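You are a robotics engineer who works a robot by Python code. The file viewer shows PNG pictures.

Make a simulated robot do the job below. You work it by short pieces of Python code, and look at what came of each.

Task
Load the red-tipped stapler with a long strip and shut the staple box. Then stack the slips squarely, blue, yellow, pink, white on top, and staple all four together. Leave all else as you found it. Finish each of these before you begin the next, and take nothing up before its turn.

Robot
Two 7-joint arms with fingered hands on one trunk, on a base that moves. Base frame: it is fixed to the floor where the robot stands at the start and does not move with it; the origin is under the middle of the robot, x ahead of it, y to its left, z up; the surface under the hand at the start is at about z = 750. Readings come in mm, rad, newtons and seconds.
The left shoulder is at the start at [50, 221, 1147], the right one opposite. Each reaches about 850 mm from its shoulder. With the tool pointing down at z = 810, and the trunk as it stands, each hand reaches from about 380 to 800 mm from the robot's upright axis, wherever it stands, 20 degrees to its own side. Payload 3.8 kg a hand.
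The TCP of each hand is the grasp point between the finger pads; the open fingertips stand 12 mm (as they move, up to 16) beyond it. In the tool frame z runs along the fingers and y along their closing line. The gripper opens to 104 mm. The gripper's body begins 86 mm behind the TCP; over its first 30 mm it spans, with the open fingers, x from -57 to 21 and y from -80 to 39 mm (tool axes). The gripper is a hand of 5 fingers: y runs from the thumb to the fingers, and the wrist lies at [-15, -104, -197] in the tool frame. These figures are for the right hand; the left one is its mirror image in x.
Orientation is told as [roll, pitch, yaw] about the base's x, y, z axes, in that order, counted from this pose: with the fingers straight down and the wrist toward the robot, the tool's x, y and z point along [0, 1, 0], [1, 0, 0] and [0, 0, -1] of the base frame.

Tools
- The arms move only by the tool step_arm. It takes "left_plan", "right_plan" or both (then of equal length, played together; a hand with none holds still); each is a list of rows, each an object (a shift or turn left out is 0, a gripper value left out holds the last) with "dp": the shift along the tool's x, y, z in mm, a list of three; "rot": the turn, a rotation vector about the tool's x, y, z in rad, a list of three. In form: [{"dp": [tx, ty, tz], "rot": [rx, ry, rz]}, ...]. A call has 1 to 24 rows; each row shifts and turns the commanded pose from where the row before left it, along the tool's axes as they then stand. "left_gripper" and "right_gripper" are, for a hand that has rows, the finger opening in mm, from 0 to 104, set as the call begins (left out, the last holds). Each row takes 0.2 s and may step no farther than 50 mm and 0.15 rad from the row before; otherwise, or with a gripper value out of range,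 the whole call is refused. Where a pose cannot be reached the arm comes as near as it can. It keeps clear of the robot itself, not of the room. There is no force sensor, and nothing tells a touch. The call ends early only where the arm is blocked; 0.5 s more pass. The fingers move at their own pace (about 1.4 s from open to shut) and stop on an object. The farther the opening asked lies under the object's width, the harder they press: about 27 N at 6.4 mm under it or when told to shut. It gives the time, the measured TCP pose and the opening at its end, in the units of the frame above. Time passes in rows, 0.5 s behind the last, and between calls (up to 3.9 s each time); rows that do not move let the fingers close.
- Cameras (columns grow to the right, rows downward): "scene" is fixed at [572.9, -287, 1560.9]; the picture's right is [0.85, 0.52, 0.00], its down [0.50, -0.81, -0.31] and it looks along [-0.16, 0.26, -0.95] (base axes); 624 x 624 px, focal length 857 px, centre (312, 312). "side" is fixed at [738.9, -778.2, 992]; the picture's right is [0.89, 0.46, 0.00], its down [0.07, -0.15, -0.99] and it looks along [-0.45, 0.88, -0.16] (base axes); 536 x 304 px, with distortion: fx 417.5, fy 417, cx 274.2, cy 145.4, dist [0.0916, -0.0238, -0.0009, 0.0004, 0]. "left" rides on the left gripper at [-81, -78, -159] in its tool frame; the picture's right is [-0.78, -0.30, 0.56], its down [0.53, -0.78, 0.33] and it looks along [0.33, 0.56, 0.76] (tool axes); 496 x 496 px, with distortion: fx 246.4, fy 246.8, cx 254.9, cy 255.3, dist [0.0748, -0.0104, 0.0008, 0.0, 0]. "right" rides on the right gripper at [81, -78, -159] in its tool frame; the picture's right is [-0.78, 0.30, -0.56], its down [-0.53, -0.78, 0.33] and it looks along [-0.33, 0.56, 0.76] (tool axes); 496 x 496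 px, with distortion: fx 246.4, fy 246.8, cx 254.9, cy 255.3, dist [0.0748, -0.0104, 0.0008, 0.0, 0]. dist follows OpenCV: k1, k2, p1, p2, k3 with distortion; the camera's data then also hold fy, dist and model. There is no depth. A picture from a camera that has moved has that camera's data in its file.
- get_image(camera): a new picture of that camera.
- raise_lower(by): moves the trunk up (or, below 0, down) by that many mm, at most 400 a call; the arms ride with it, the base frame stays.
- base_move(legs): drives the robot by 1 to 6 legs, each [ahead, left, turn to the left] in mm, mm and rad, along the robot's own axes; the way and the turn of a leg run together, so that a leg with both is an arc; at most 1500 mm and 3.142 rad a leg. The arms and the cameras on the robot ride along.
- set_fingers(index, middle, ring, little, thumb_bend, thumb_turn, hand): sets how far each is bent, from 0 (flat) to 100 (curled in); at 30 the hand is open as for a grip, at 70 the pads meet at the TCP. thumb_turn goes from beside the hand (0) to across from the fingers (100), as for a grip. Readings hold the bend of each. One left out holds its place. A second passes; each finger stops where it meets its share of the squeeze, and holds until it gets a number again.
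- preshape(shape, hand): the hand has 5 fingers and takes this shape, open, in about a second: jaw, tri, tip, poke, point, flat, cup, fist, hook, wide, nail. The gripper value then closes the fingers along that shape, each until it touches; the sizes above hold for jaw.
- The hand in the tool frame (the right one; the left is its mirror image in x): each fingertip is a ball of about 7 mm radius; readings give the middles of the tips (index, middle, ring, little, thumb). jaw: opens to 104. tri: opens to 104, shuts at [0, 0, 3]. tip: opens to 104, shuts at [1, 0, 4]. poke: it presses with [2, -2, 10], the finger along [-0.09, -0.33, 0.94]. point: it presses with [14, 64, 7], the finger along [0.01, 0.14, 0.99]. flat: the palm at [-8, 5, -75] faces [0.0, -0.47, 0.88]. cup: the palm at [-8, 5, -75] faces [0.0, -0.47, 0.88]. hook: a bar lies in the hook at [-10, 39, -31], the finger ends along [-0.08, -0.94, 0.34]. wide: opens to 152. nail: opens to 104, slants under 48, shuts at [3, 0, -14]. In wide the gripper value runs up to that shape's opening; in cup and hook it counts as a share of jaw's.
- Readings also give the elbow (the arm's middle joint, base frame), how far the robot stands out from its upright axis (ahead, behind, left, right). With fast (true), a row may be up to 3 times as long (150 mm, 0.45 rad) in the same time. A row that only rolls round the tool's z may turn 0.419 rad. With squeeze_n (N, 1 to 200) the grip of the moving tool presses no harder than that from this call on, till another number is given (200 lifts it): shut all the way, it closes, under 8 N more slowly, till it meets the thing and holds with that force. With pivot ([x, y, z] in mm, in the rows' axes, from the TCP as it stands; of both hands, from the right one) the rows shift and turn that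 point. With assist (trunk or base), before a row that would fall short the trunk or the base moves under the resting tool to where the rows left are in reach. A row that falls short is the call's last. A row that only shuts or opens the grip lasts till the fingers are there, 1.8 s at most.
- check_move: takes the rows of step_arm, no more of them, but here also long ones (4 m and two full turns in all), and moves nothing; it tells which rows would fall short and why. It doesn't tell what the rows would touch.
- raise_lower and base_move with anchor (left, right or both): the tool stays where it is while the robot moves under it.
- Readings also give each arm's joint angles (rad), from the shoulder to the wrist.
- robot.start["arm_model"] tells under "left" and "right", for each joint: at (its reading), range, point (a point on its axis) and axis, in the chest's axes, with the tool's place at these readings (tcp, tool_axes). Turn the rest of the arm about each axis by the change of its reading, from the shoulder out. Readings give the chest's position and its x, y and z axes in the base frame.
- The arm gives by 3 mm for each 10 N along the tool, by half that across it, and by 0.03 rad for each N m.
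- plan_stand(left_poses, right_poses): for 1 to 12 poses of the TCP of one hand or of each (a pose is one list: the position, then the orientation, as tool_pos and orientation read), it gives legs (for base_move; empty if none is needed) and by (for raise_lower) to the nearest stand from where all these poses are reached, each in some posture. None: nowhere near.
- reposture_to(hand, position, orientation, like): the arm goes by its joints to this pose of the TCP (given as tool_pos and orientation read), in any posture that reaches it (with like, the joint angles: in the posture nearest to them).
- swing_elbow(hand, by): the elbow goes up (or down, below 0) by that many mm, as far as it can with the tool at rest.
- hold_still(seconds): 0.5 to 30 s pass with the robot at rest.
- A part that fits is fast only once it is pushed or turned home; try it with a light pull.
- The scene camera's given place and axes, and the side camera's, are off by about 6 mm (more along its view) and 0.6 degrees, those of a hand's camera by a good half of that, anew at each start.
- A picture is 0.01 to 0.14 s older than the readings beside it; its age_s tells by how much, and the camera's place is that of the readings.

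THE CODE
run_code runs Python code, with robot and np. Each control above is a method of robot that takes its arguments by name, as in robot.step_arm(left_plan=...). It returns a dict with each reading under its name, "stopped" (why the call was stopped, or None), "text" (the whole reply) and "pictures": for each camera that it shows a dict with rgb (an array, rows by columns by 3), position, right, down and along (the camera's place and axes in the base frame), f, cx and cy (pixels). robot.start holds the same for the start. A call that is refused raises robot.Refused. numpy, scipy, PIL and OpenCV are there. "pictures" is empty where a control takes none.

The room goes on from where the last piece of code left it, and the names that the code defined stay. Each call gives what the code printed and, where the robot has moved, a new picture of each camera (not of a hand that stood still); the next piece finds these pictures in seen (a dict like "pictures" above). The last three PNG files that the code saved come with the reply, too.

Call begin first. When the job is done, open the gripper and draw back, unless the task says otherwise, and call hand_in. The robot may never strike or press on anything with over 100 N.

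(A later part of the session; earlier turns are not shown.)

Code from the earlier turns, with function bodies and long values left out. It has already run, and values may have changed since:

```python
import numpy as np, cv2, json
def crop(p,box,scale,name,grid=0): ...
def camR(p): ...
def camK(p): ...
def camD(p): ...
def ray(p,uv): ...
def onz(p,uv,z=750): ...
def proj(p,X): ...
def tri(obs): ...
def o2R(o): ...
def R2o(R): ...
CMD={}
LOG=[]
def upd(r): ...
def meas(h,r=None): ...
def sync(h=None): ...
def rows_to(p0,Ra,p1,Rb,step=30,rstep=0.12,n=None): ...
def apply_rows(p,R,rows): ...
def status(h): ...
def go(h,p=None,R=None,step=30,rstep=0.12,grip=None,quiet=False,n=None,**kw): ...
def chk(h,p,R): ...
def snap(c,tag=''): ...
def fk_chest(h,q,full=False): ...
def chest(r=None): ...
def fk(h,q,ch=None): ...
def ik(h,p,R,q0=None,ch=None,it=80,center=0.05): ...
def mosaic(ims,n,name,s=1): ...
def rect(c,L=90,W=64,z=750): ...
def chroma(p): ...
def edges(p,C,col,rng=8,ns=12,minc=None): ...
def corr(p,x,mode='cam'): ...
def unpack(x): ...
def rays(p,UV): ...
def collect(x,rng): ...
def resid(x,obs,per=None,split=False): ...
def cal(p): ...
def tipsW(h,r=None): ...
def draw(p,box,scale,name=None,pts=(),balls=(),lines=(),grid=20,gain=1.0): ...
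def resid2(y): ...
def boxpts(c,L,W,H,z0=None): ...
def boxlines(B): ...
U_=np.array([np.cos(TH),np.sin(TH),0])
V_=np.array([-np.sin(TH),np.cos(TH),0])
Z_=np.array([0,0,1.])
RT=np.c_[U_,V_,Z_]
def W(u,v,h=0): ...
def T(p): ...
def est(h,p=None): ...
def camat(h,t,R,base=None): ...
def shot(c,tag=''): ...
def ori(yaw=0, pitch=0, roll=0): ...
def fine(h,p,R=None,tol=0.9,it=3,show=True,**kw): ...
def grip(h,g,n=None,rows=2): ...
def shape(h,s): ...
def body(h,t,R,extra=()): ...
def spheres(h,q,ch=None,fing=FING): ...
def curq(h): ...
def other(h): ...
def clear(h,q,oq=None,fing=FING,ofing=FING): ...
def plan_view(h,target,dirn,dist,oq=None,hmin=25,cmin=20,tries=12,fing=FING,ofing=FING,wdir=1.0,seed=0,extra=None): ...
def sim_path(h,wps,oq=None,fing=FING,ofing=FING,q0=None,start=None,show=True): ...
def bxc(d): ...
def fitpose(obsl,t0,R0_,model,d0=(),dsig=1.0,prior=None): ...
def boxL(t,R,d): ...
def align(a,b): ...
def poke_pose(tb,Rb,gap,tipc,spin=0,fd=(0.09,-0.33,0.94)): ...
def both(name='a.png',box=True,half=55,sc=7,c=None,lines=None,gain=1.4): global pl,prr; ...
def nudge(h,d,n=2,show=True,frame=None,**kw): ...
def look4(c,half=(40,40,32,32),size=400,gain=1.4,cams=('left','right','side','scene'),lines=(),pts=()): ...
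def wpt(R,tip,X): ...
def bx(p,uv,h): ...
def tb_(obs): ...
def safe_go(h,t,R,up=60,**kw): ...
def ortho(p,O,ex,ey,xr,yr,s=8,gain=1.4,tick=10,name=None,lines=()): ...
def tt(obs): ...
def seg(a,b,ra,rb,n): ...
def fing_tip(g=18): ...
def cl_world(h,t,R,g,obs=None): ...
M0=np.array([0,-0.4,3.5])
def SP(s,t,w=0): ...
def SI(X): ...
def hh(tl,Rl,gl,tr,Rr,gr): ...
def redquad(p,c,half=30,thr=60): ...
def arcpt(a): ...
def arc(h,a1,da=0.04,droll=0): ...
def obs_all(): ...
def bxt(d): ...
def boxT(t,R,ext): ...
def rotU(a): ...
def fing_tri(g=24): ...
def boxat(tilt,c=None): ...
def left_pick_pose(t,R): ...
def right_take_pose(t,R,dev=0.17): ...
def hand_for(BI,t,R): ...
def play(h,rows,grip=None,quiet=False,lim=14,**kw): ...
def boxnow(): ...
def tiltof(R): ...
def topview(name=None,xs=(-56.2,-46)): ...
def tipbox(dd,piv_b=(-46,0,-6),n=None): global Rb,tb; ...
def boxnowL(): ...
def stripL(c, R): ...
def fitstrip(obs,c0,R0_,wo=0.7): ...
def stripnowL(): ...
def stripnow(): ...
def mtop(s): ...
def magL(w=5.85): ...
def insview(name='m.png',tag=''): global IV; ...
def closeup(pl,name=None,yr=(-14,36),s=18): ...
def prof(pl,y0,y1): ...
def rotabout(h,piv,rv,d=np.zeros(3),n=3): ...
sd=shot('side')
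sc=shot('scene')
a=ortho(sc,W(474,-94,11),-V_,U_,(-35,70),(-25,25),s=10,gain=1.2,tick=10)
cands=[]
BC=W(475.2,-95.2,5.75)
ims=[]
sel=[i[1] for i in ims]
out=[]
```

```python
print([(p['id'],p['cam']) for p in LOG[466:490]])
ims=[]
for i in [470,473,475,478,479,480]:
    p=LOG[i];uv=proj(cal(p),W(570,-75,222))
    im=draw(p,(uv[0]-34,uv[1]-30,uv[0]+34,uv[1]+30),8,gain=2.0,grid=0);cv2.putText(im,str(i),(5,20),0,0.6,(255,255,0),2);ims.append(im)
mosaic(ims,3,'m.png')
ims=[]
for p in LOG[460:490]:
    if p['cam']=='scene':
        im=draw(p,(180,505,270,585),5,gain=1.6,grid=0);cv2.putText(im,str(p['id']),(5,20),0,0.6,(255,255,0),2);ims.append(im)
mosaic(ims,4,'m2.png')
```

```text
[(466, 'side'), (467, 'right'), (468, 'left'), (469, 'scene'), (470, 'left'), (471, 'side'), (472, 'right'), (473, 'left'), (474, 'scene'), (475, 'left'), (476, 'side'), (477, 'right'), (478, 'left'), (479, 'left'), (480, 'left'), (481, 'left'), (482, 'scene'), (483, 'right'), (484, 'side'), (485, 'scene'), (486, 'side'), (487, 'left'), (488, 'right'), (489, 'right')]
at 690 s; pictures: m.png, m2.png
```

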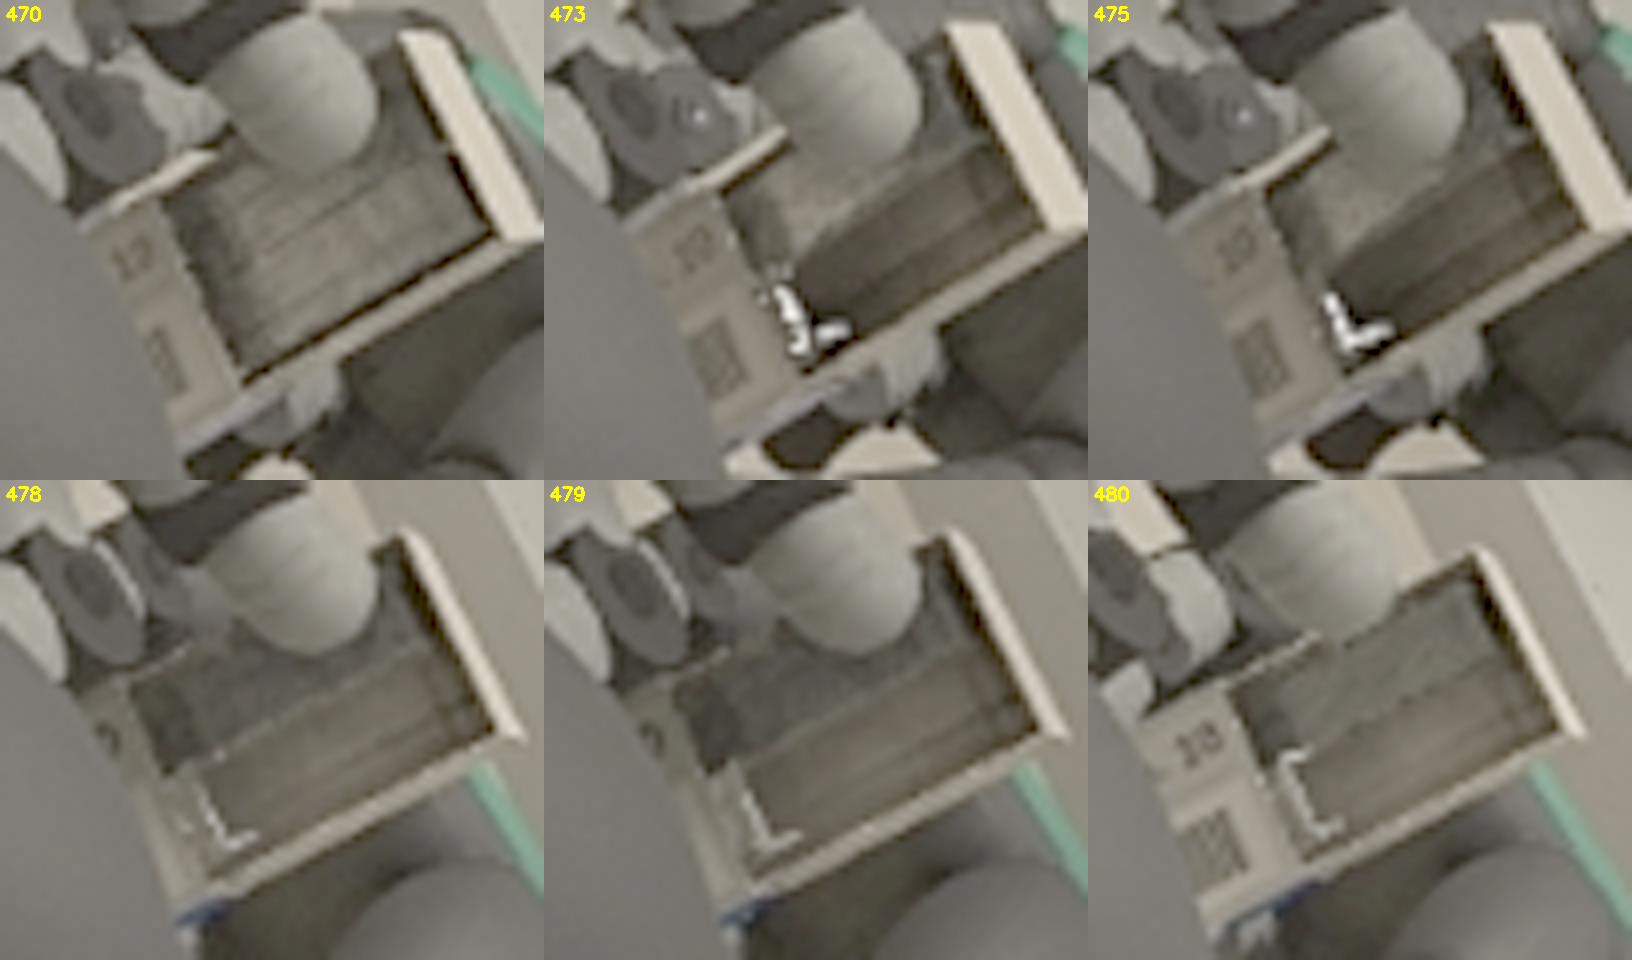

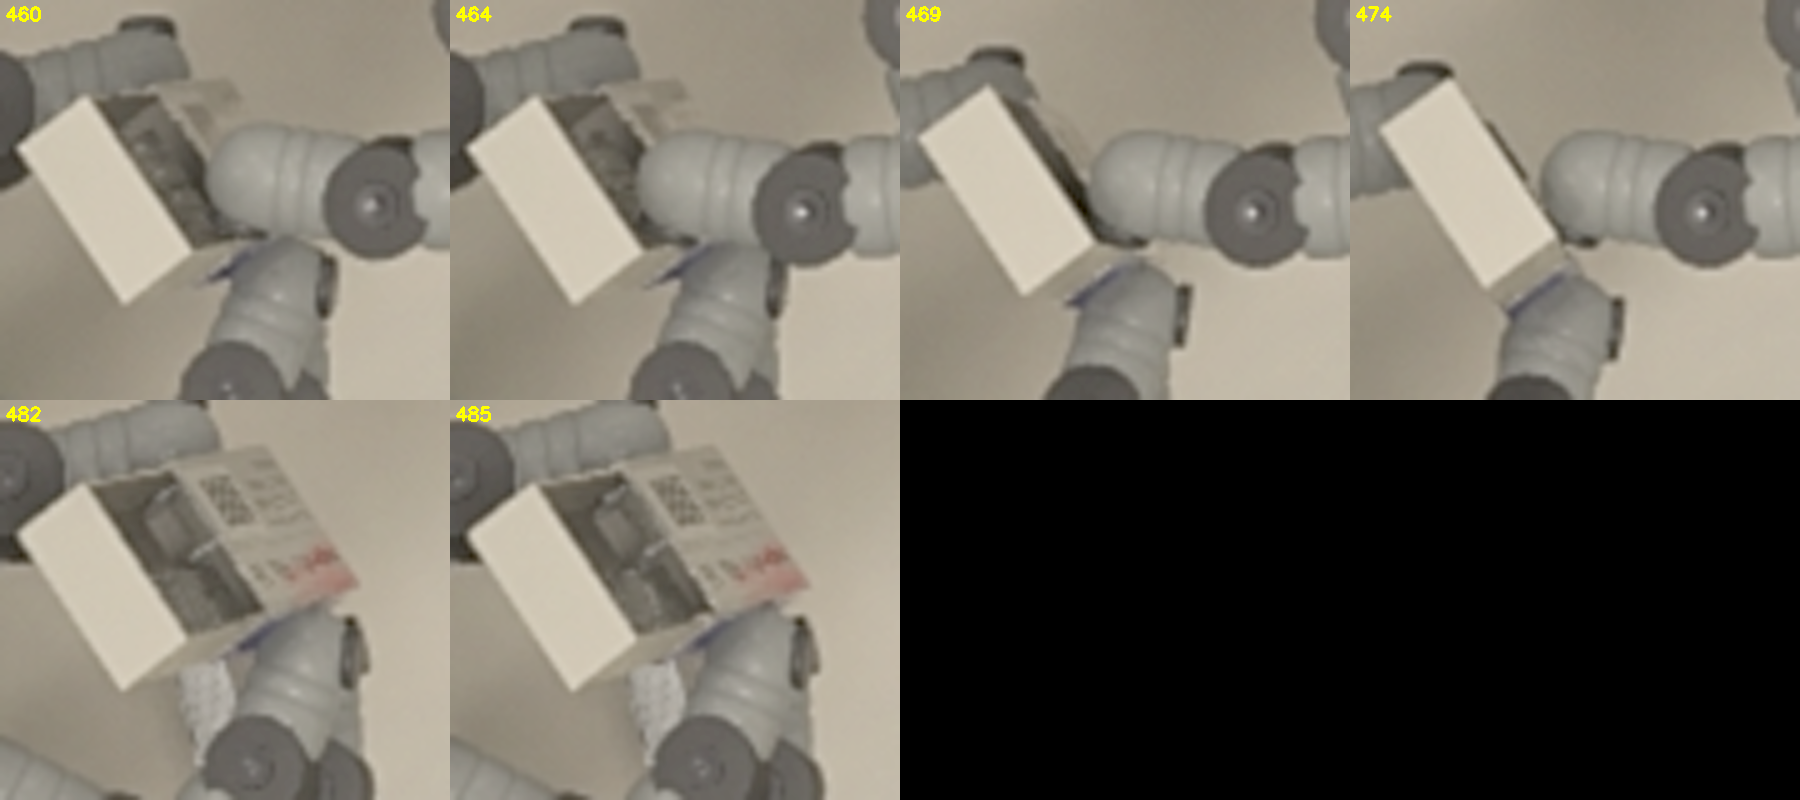

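```python
def obs2(): return np.array([np.r_[SP(s,t),20] for s,t in((70,18),(45,14),(20,10),(0,8))]+[np.r_[W(475,v,5),18] for v in(-85,-110,-140)]+[np.r_[W(u,v,15),30] for u,v in((401,273),(430,300),(460,328))])
go('right',W(520,-330,170),ori(0,0,0.5),quiet=True,step=30)
tgt=W(482,-125,5.3)
VW=[]
for d in [(0,0,1),(-0.3,0,1),(0.25,0.1,1)]:
    VW.append(plan_view('left',tgt,RT@np.array(d,float),95,cmin=14,hmin=16,extra=obs2(),tries=12,wdir=0.6))
```

```text
view cost 2.12 tcp [540.544  -5.435  27.996] ori [ 0.71   0.419 -0.236] dist 121 ang 0.31 ab [ 0.69 -0.39] clear 17 h 15 q [ 1.1   0.17 -1.41  1.48  0.39 -1.86  0.57]
view cost 1.0 tcp [554.303 -10.832  28.412] ori [ 0.76   0.248 -0.344] dist 110 ang 0.23 ab [ 0.69 -0.4 ] clear 15 h 16 q [ 1.11  0.22 -1.5   1.59  0.24 -1.77  0.61]
view cost 3.6 tcp [510.309   4.712  28.531] ori [0.7   0.578 0.026] dist 128 ang 0.42 ab [ 0.69 -0.4 ] clear 22 h 15 q [ 1.34  0.15 -1.64  1.37  0.9  -1.86  0.86]
at 692 s; pictures: scene, right, side
```

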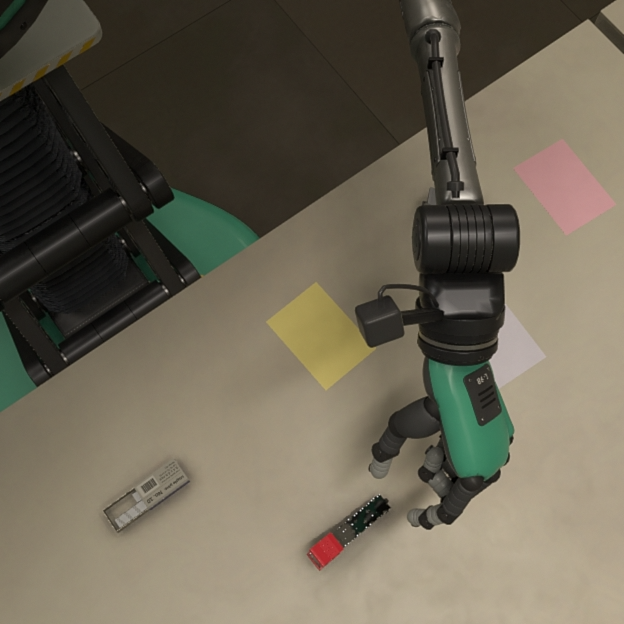

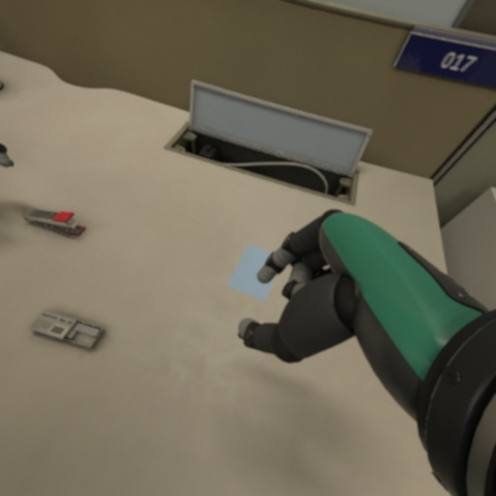

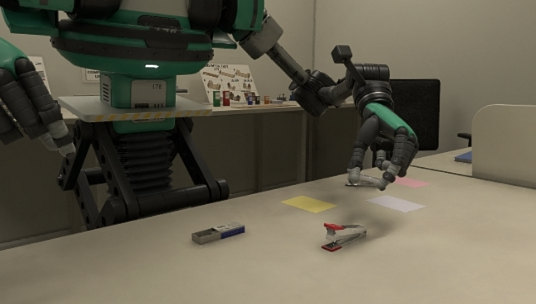

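```python
go('left',CMD['left'][0]+Z_*50,quiet=True)
shape('left','fist')
tv,Rv,qv=VW[1]
safe_go('left',tv+Z_*2,Rv,up=90)
pl=shot('left');CV=[pl];print(T(pl['position']))
a=ortho(pl,W(474,-94,5.3),-V_,U_,(10,65),(-14,18),s=24,gain=1.5,tick=10)
uv=proj(pl,tgt);b=draw(pl,(uv[0]-60,uv[1]-60,min(uv[0]+60,496),uv[1]+60),7,gain=1.5)
mosaic([a,b],1,'m.png')
```

```text
path ikerr 0.0 margin 0.12 clear 157 h 18
[ 442.713 -147.379  104.992]
at 700 s; pictures: scene, left, side, m.png
```

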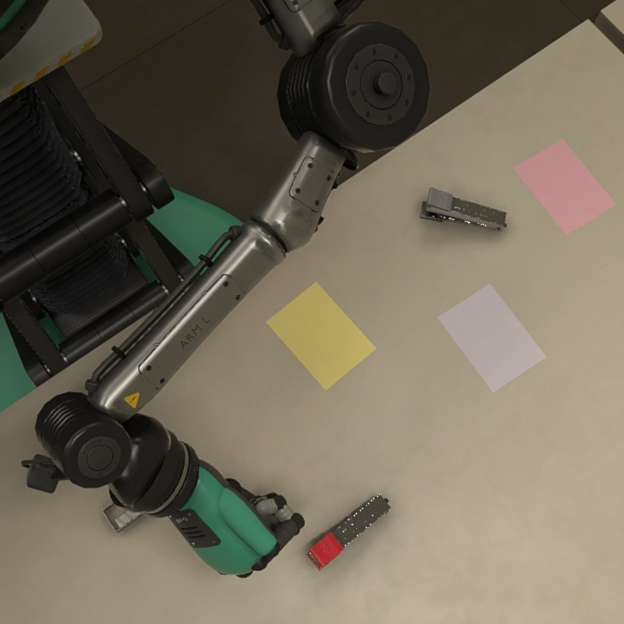

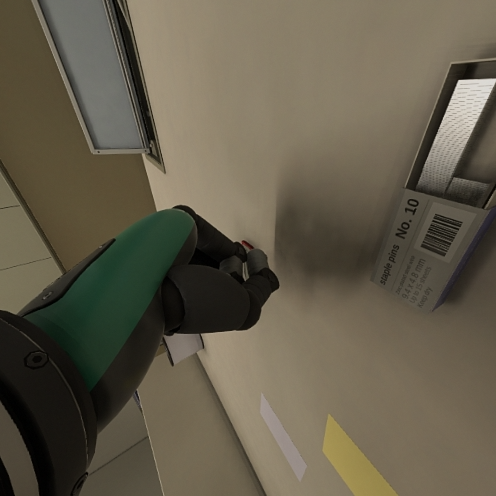

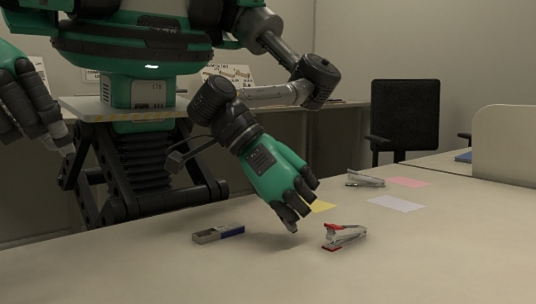

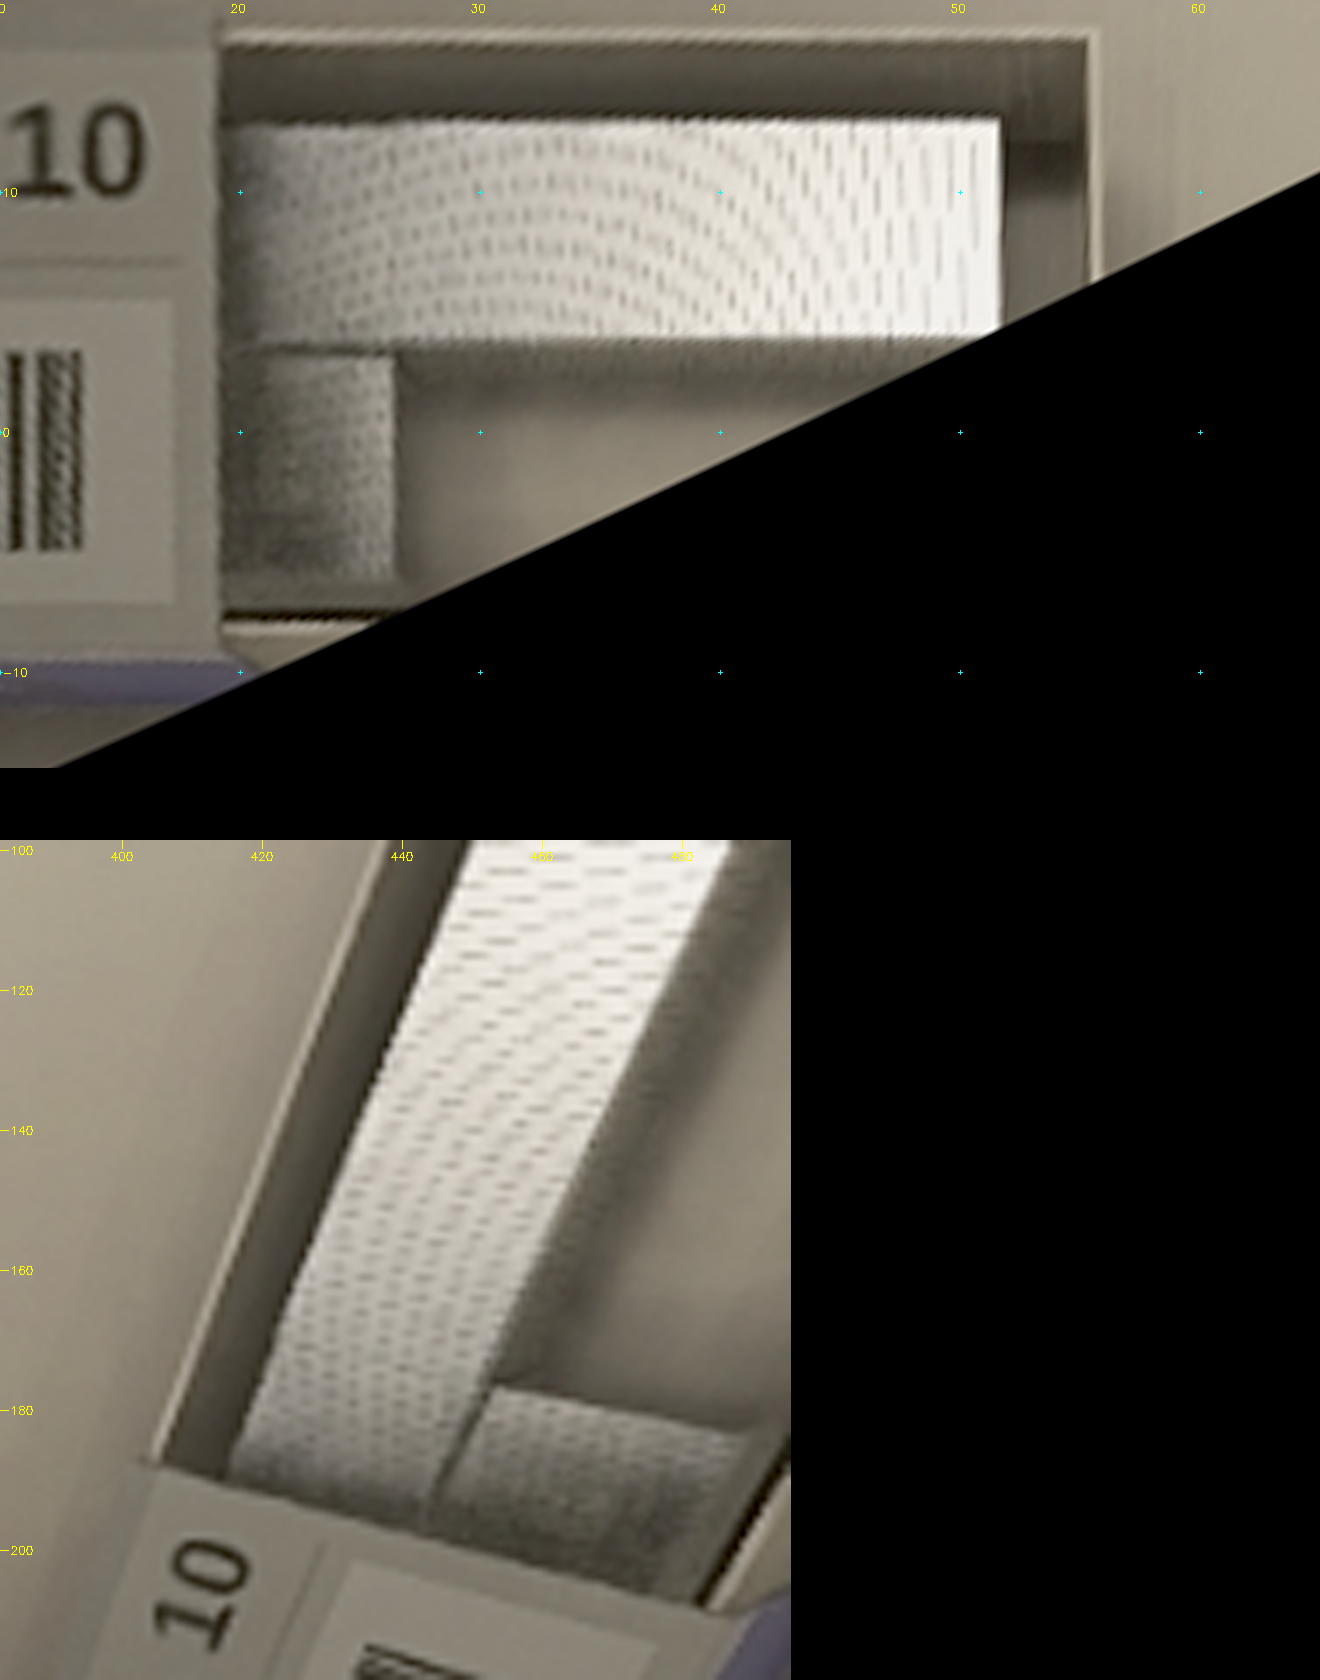

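```python
rows=[]
for p in LOG[140:415]:
    if p['cam']=='left':
        q=cal(p);c=(W(566,-150,5)-q['position'])@camR(q)
        if c[2]>40 and abs(c[0]/c[2])<0.9 and abs(c[1]/c[2])<0.9 and np.linalg.norm(c)<260: rows.append((p['id'],round(float(np.linalg.norm(c))),T(q['position']).round().astype(int).tolist()))
print(rows)
```

```text
[(190, 234, [449, 9, 130]), (191, 232, [452, 9, 130]), (192, 233, [451, 10, 129]), (193, 233, [451, 10, 129]), (199, 233, [451, 10, 129]), (200, 230, [450, 12, 120]), (201, 230, [450, 12, 120]), (205, 230, [450, 12, 120]), (209, 230, [450, 12, 120]), (210, 230, [451, 12, 119]), (213, 227, [452, 10, 119]), (219, 227, [452, 10, 119]), (224, 228, [452, 12, 118]), (229, 228, [452, 12, 118]), (234, 228, [452, 12, 118]), (237, 131, [498, -181, 113]), (240, 128, [510, -149, 120]), (406, 203, [489, -220, 179]), (407, 204, [488, -219, 181]), (408, 195, [487, -219, 169]), (409, 196, [487, -222, 170]), (410, 195, [489, -221, 169]), (411, 195, [489, -221, 169]), (412, 195, [489, -221, 169]), (413, 220, [489, -221, 198])]
at 700 s; pictures: none, as the robot has not moved
```

```python
out=[]
for i in(237,240,408):
    im=ortho(cal(LOG[i]),W(567,-122,5.3),-V_,U_,(10,66),(-16,18),s=20,gain=1.5,tick=10);cv2.putText(im,str(i),(300,30),0,0.7,(255,255,0),2);out.append(im)
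mosaic(out[:2],1,'m.png');mosaic(out[2:],1,'m2.png')
```

```text
at 700 s; pictures: m.png, m2.png
```

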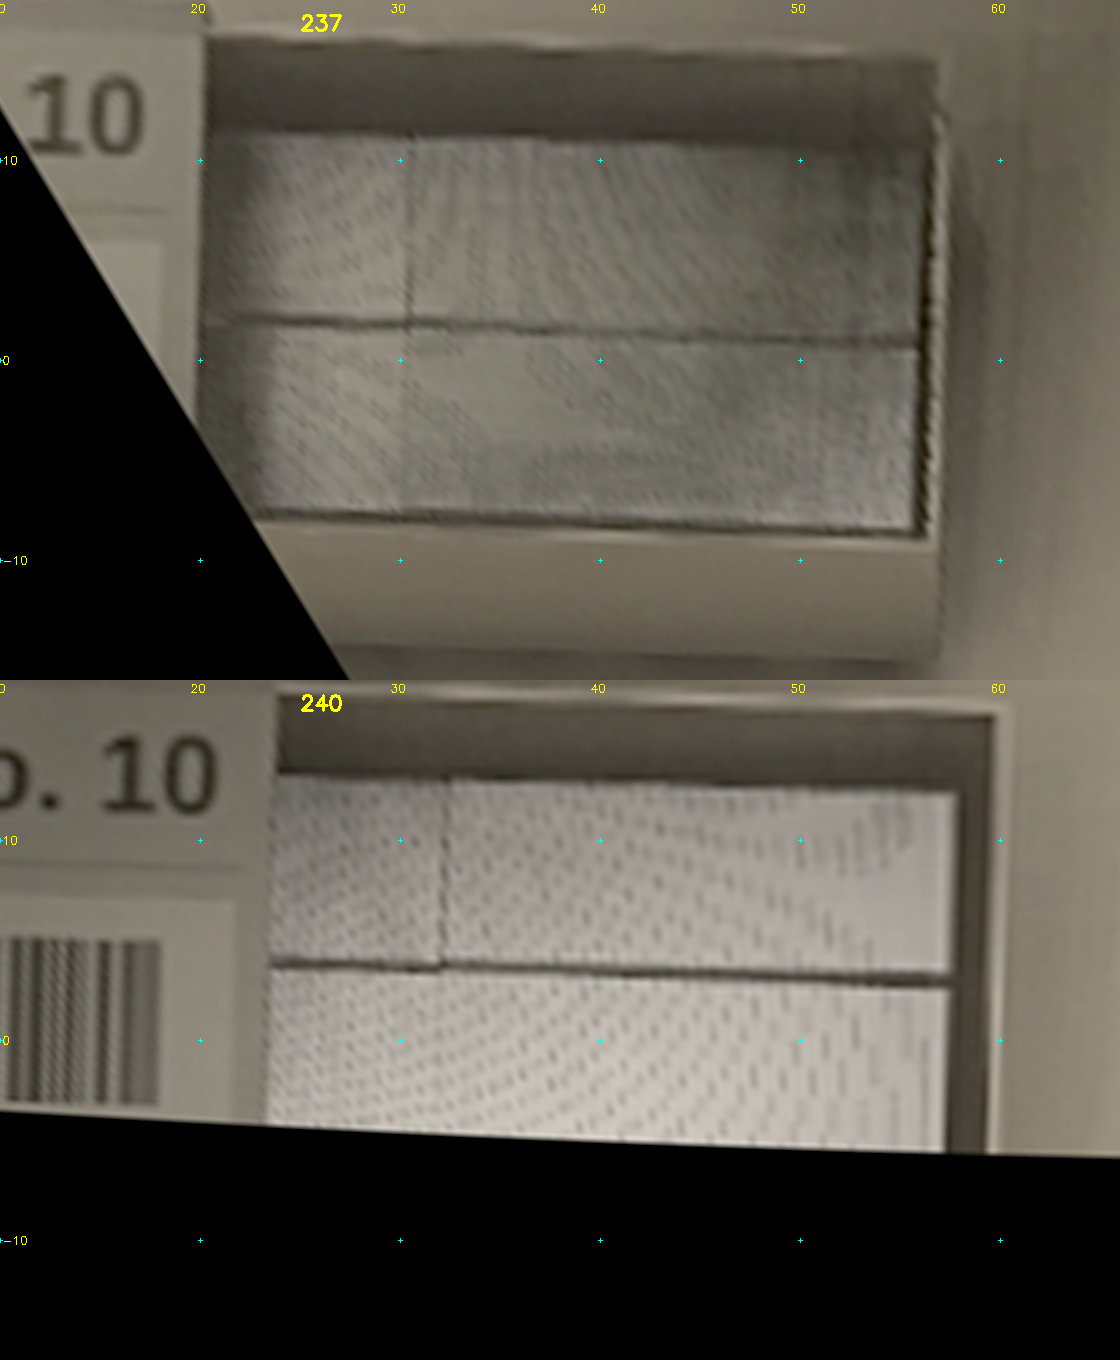

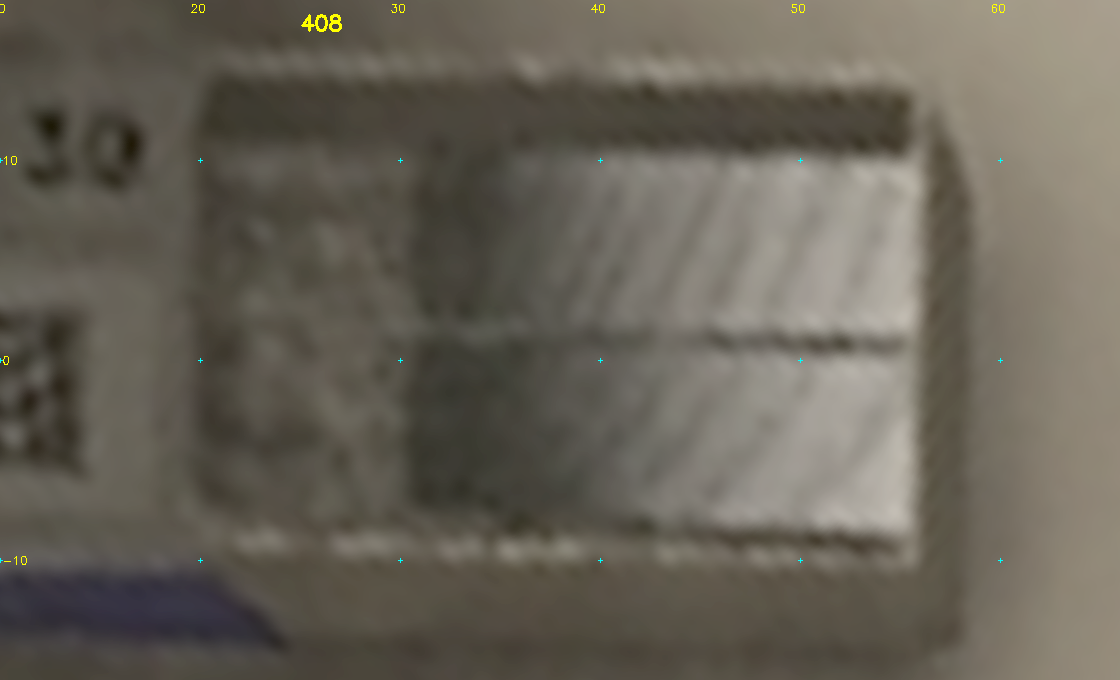

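```python
go('left',CMD['left'][0]+Z_*80,quiet=True,step=25)
RLb=ori(0,0,-0.55);RRb=ori(0,0,0.55)
pL=wpt(RLb,M0,W(475.2,-88,9.8))
sim_path('left',[(pL+Z_*70,RLb),(pL,RLb)])
go('left',pL+Z_*70,RLb,quiet=True,step=25,rstep=0.11)
shape('left','tip');grip('left',40,200,rows=5)
fine('left',pL+Z_*15,RLb,step=15)
fine('left',pL,RLb,step=5)
r=grip('left',10,5,rows=8)
print([T(b).round(1) for b in shot('left')['B'][[0,4]]])
r=grip('right',34,200,rows=2)
IT=np.array(r['right_fingertips'][0])
pR=wpt(RRb,IT,W(474.5,-166,10.2))
sim_path('right',[(pR+Z_*50,RRb),(pR,RRb)])
go('right',pR+Z_*50,RRb,quiet=True,step=25,rstep=0.11)
fine('right',pR,RRb,step=10)
ims,P_=look4(W(475,-125,6),half=(60,55,40,55),size=500);mosaic(ims,2,'m.png')
```

```text
leg: ikerr 0.0 0.000 margin 0.11 clear 157 h 70 [ 0.59  0.63 -1.03  2.22  0.26 -1.15  1.45]
  leg: ikerr 0.0 0.000 margin 0.36 clear 249 h 0 [ 0.46  0.61 -1.04  2.07  0.13 -0.97  1.43]
left gap 41.4 tips [[0.4, 27.4, 4.1], [8.7, -4.4, -47.4], [25.4, -7.3, -54.7], [36.1, -8.6, -62.4], [0.1, -28.4, 3.3]] bend [54.0, 93.0, 95.0, 96.0, 54.0, 100.0]
left at [476.923 -86.556  28.652] err [ 1.323 -0.385  0.868] 0.005 k 3 gap 41.4 q [ 0.41  0.57 -0.96  2.11  0.15 -1.03  1.35]
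left at [475.873 -86.369  12.508] err [ 0.273 -0.199 -0.276] 0.005 k 3 gap 39.8 q [ 0.39  0.57 -0.97  2.07  0.13 -0.99  1.35]
left gap 22.5 tips [[-0.6, 18.3, 4.2], [7.9, -3.5, -56.4], [25.5, -5.7, -64.1], [36.4, -5.6, -70.0], [-0.9, -18.2, 3.9]] bend [61.0, 100.0, 100.0, 100.0, 62.0, 100.0]
[array([493.8, -88.6,   9.1]), array([457.3, -88.8,   9.5])]
right gap 32.5 tips [[0.2, 23.8, 3.6], [-8.2, -4.5, -47.3], [-24.4, -7.2, -54.8], [-36.1, -8.0, -60.6], [0.2, -24.8, 3.0]] bend [56.0, 93.0, 95.0, 96.0, 57.0, 100.0]
  leg: ikerr 0.0 0.000 margin 0.14 clear 73 h 51 [ 0.27  1.27 -0.76  2.38  0.44 -0.68  1.45]
  leg: ikerr 0.0 0.000 margin 0.20 clear 60 h 1 [ 0.19  1.17 -0.78  2.25  0.33 -0.61  1.42]
right at [ 451.573 -168.346   13.112] err [ 0.873 -0.293 -0.053] 0.007 k 3 gap 34.4 q [ 0.26  1.19 -0.85  2.26  0.3  -0.61  1.48]
at 722 s; pictures: scene, right, left, side, m.png
```

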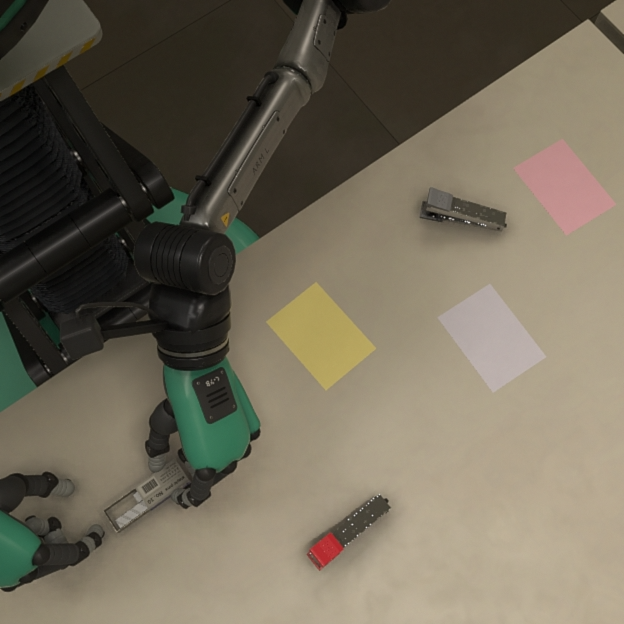

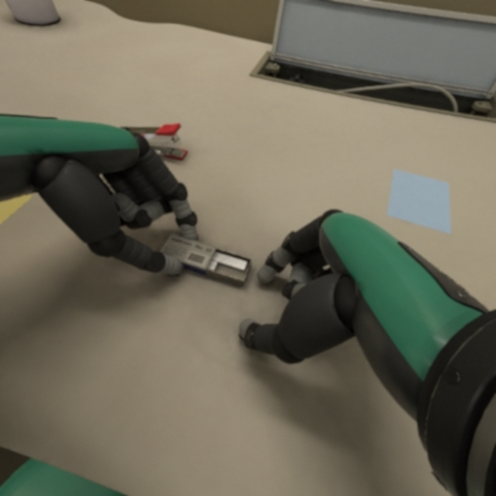

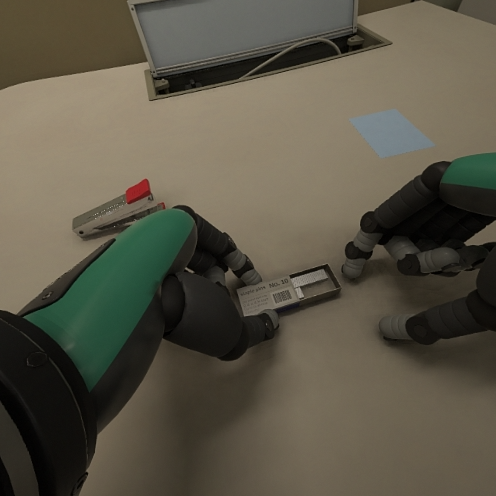

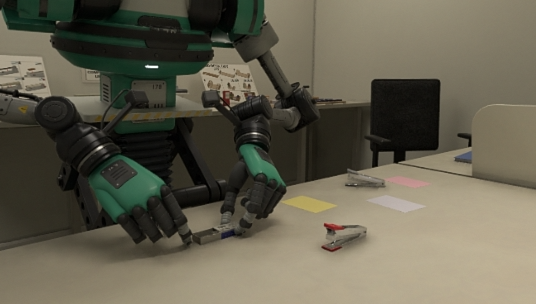

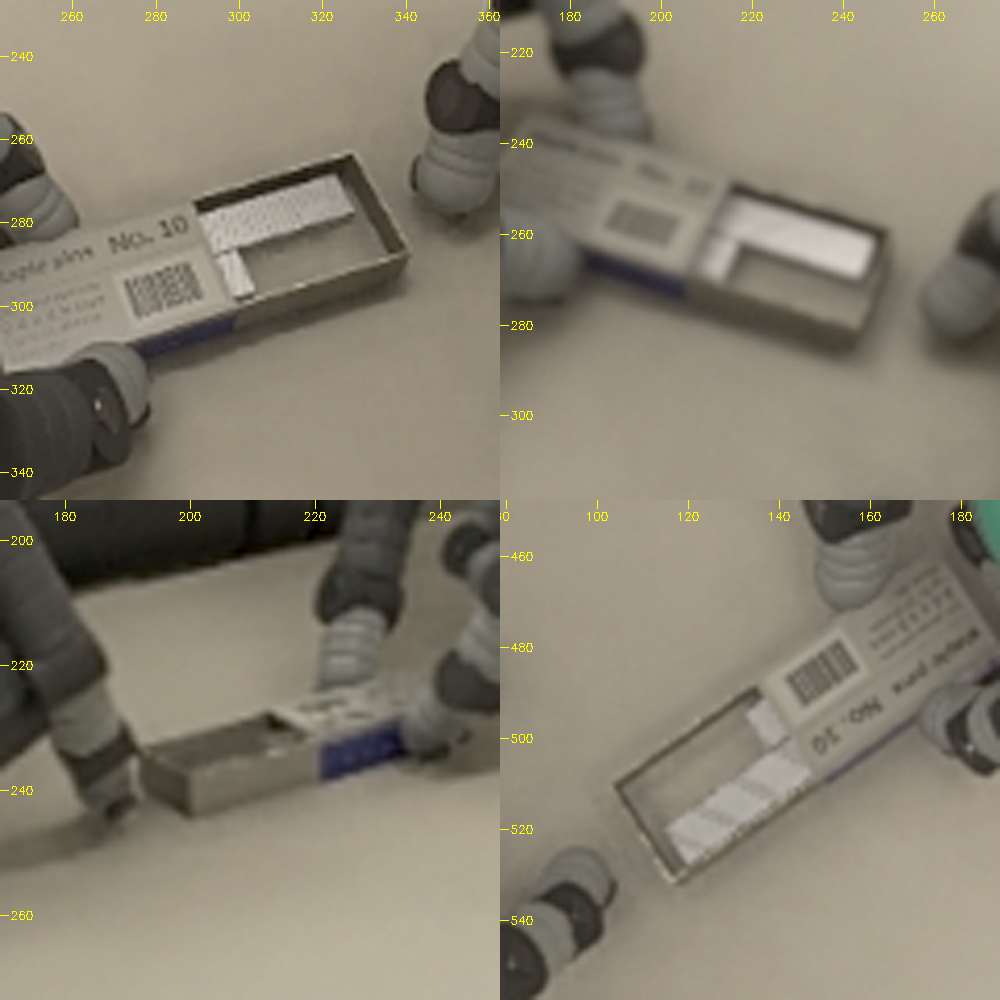

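```python
go('right',CMD['right'][0]+V_*22,quiet=True,step=3)
i1,P_=look4(W(475,-115,6),half=(50,45),size=450,cams=('left','side'))
go('right',CMD['right'][0]+V_*14,quiet=True,step=3)
i2,P_=look4(W(475,-115,6),half=(50,45),size=450,cams=('left','side'));mosaic(i1+i2,2,'m.png')
print(T(shot('right')['B'][0]))
ortho(shot('scene'),W(474,-94,11),-V_,U_,(-35,50),(-25,25),s=12,gain=1.2,tick=10,name='m2.png')
```

```text
[ 475.199 -131.314   10.935]
at 726 s; pictures: scene, right, side, m.png, m2.png
```

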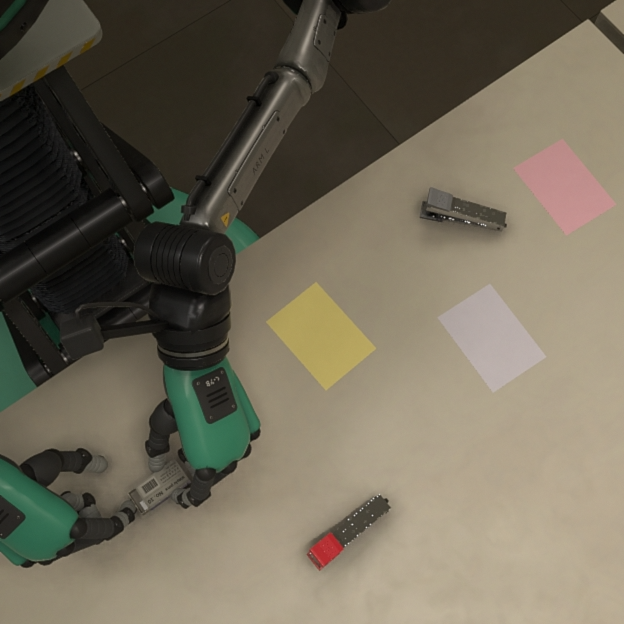

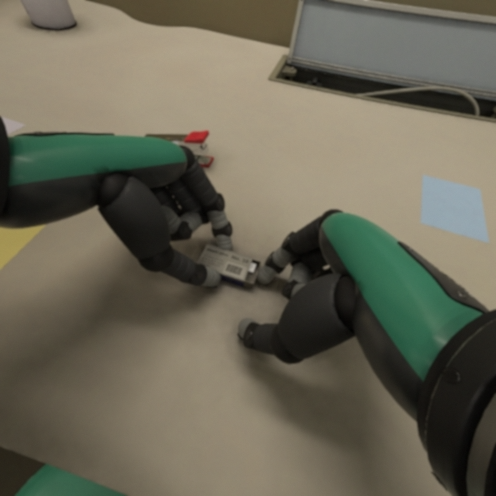

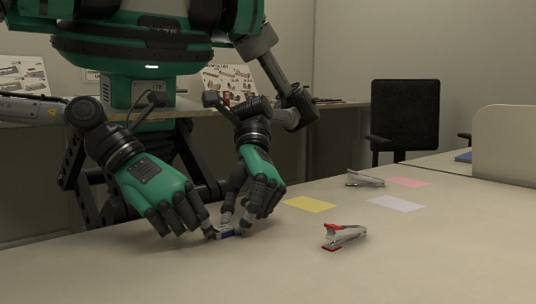

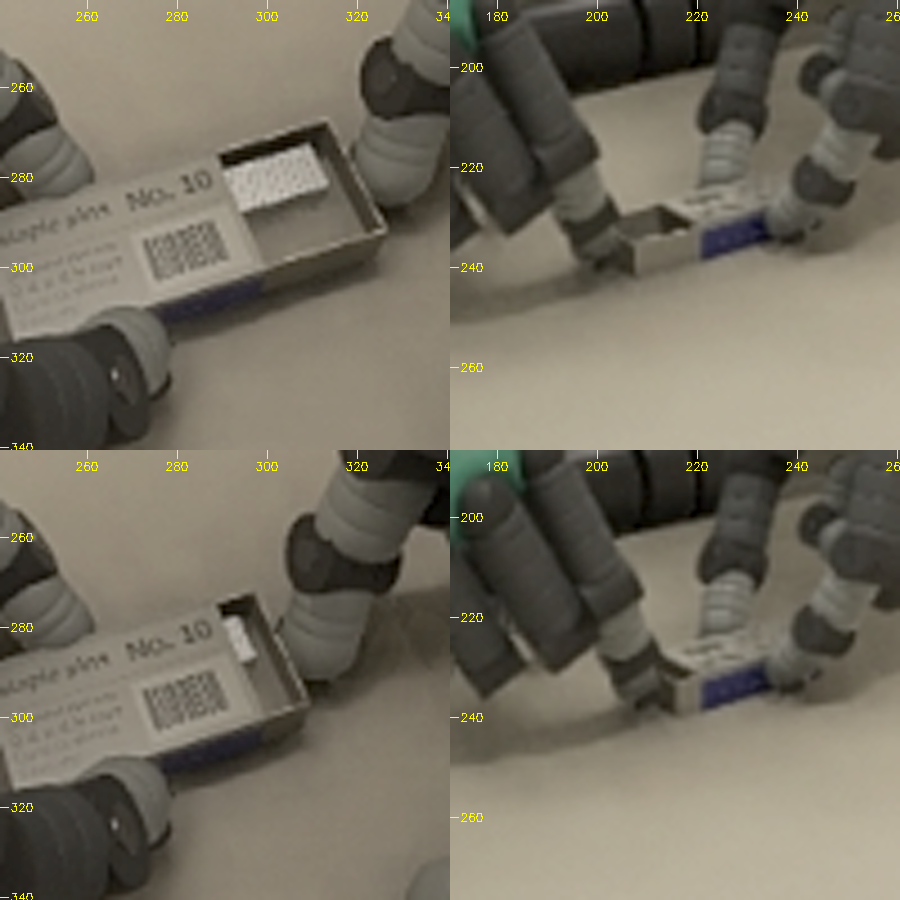

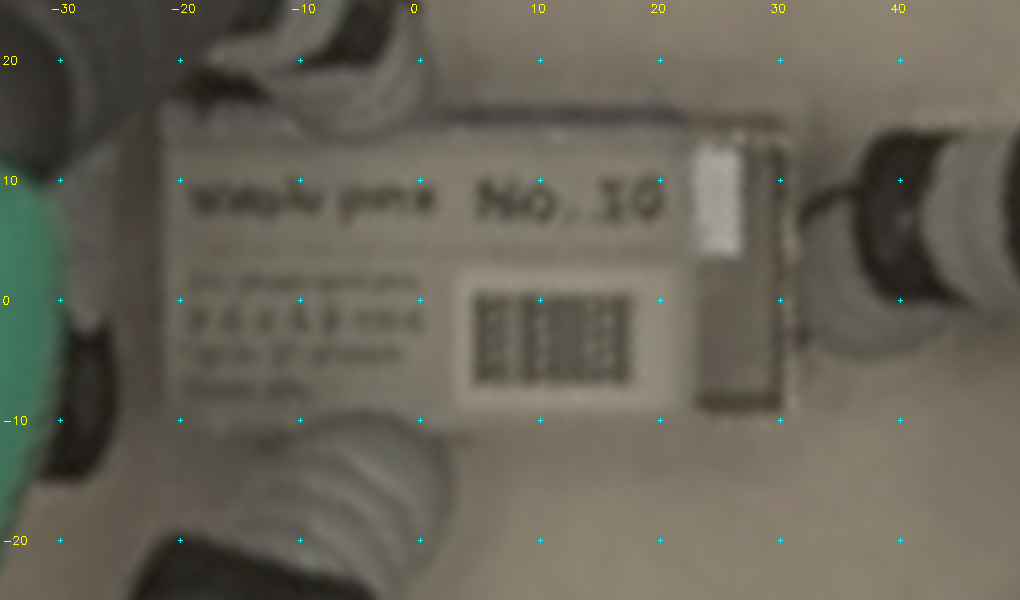

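```python
go('right',CMD['right'][0]+V_*8.3-Z_*0.8,quiet=True,step=2)
print(T(shot('right')['B'][0]))
go('right',CMD['right'][0]-V_*25+Z_*6,quiet=True,step=8)
i2,P_=look4(W(475,-112,6),half=(30,26,22,28),size=600);mosaic(i2,2,'m.png')
```

```text
[ 476.228 -122.978    9.972]
at 728 s; pictures: scene, right, side, m.png
```

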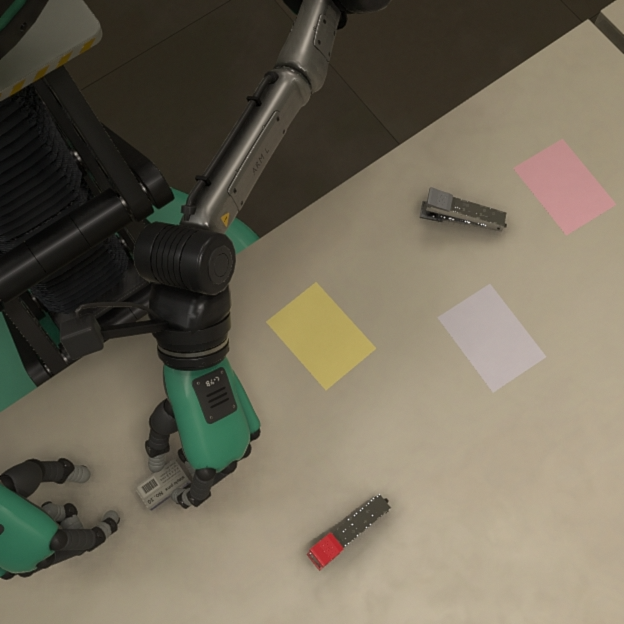

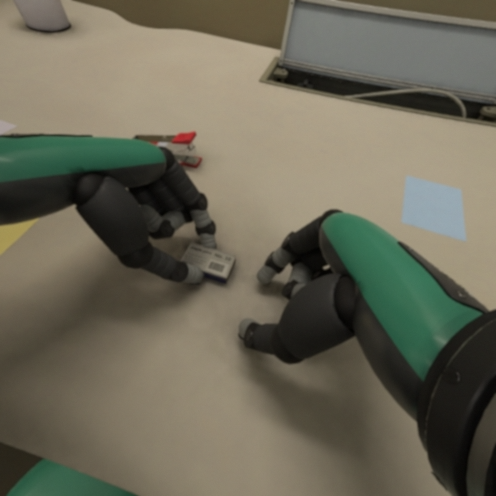

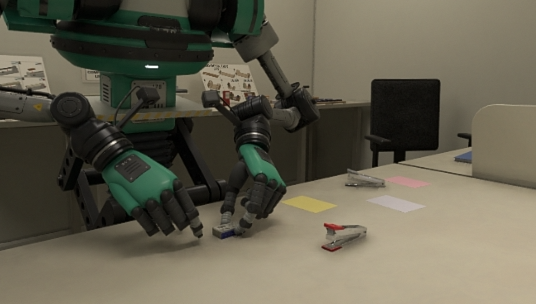

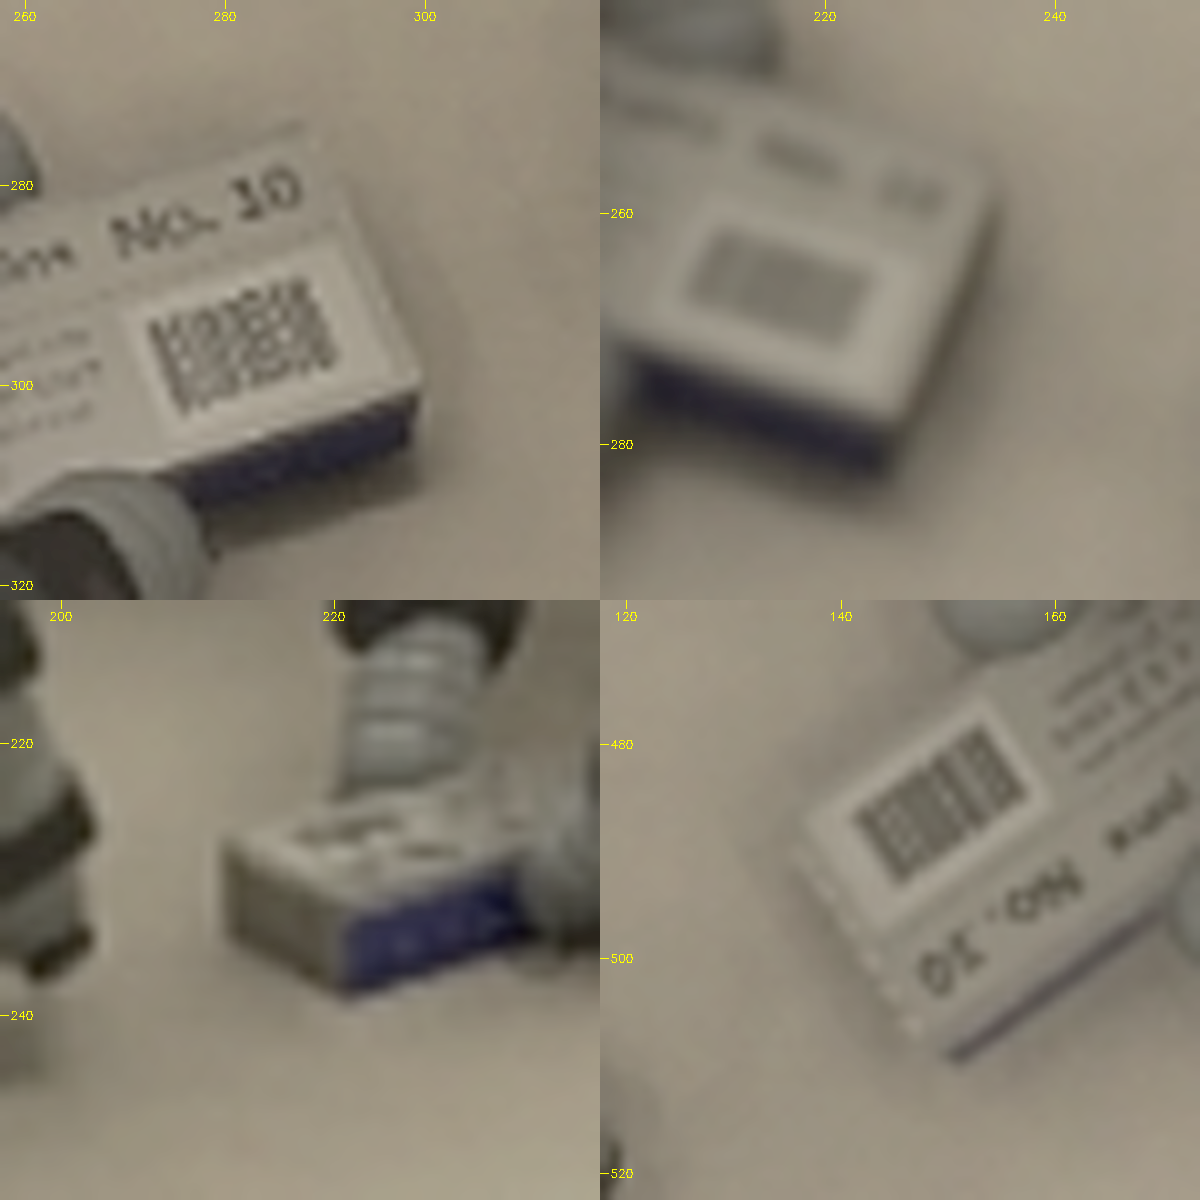

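```python
out=[]
for i in(5,8,58):
    im=ortho(cal(LOG[i]),W(791,-12,11),-V_,U_,(-40,40),(-30,30),s=7,gain=1.3,tick=10);cv2.putText(im,str(i),(300,30),0,0.7,(255,255,0),2);out.append(im)
mosaic(out,3,'m.png')
tL,RLm=est('left');BCn=W(475.3,-94.8,5.75)
BIL=(RLm.T@(BCn-tL),RLm.T@ori());print(BIL[0])
for u in(791,770):
  for yw in(0,-0.2,-0.4):
    p,R=hand_for(BIL,W(u,-12,6),ori(yw));print(u,yw,[np.round(x,2) for x in ik('left',p,R,curq('left'))])
```

```text
[-4.427 -0.017  9.669]
791 0 [array([ 1.13,  0.08, -0.74,  0.51,  1.07, -0.63,  0.21]), np.float64(0.0), np.float64(0.0), np.float64(0.48)]
791 -0.2 [array([ 1.17,  0.04, -0.64,  0.39,  1.23, -0.75, -0.17]), np.float64(25.06), np.float64(0.01), np.float64(0.35)]
791 -0.4 [array([ 1.31, -0.06, -0.6 ,  0.06,  1.39, -0.87, -0.58]), np.float64(55.6), np.float64(0.03), np.float64(0.03)]
770 0 [array([ 1.04,  0.21, -0.84,  0.79,  1.01, -0.66,  0.43]), np.float64(0.0), np.float64(0.0), np.float64(0.61)]
770 -0.2 [array([ 1.15,  0.05, -0.58,  0.42,  1.17, -0.77, -0.17]), np.float64(0.0), np.float64(0.0), np.float64(0.39)]
770 -0.4 [array([ 1.31, -0.05, -0.49,  0.06,  1.3 , -0.87, -0.59]), np.float64(29.91), np.float64(0.02), np.float64(0.03)]
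at 728 s; pictures: m.png
```

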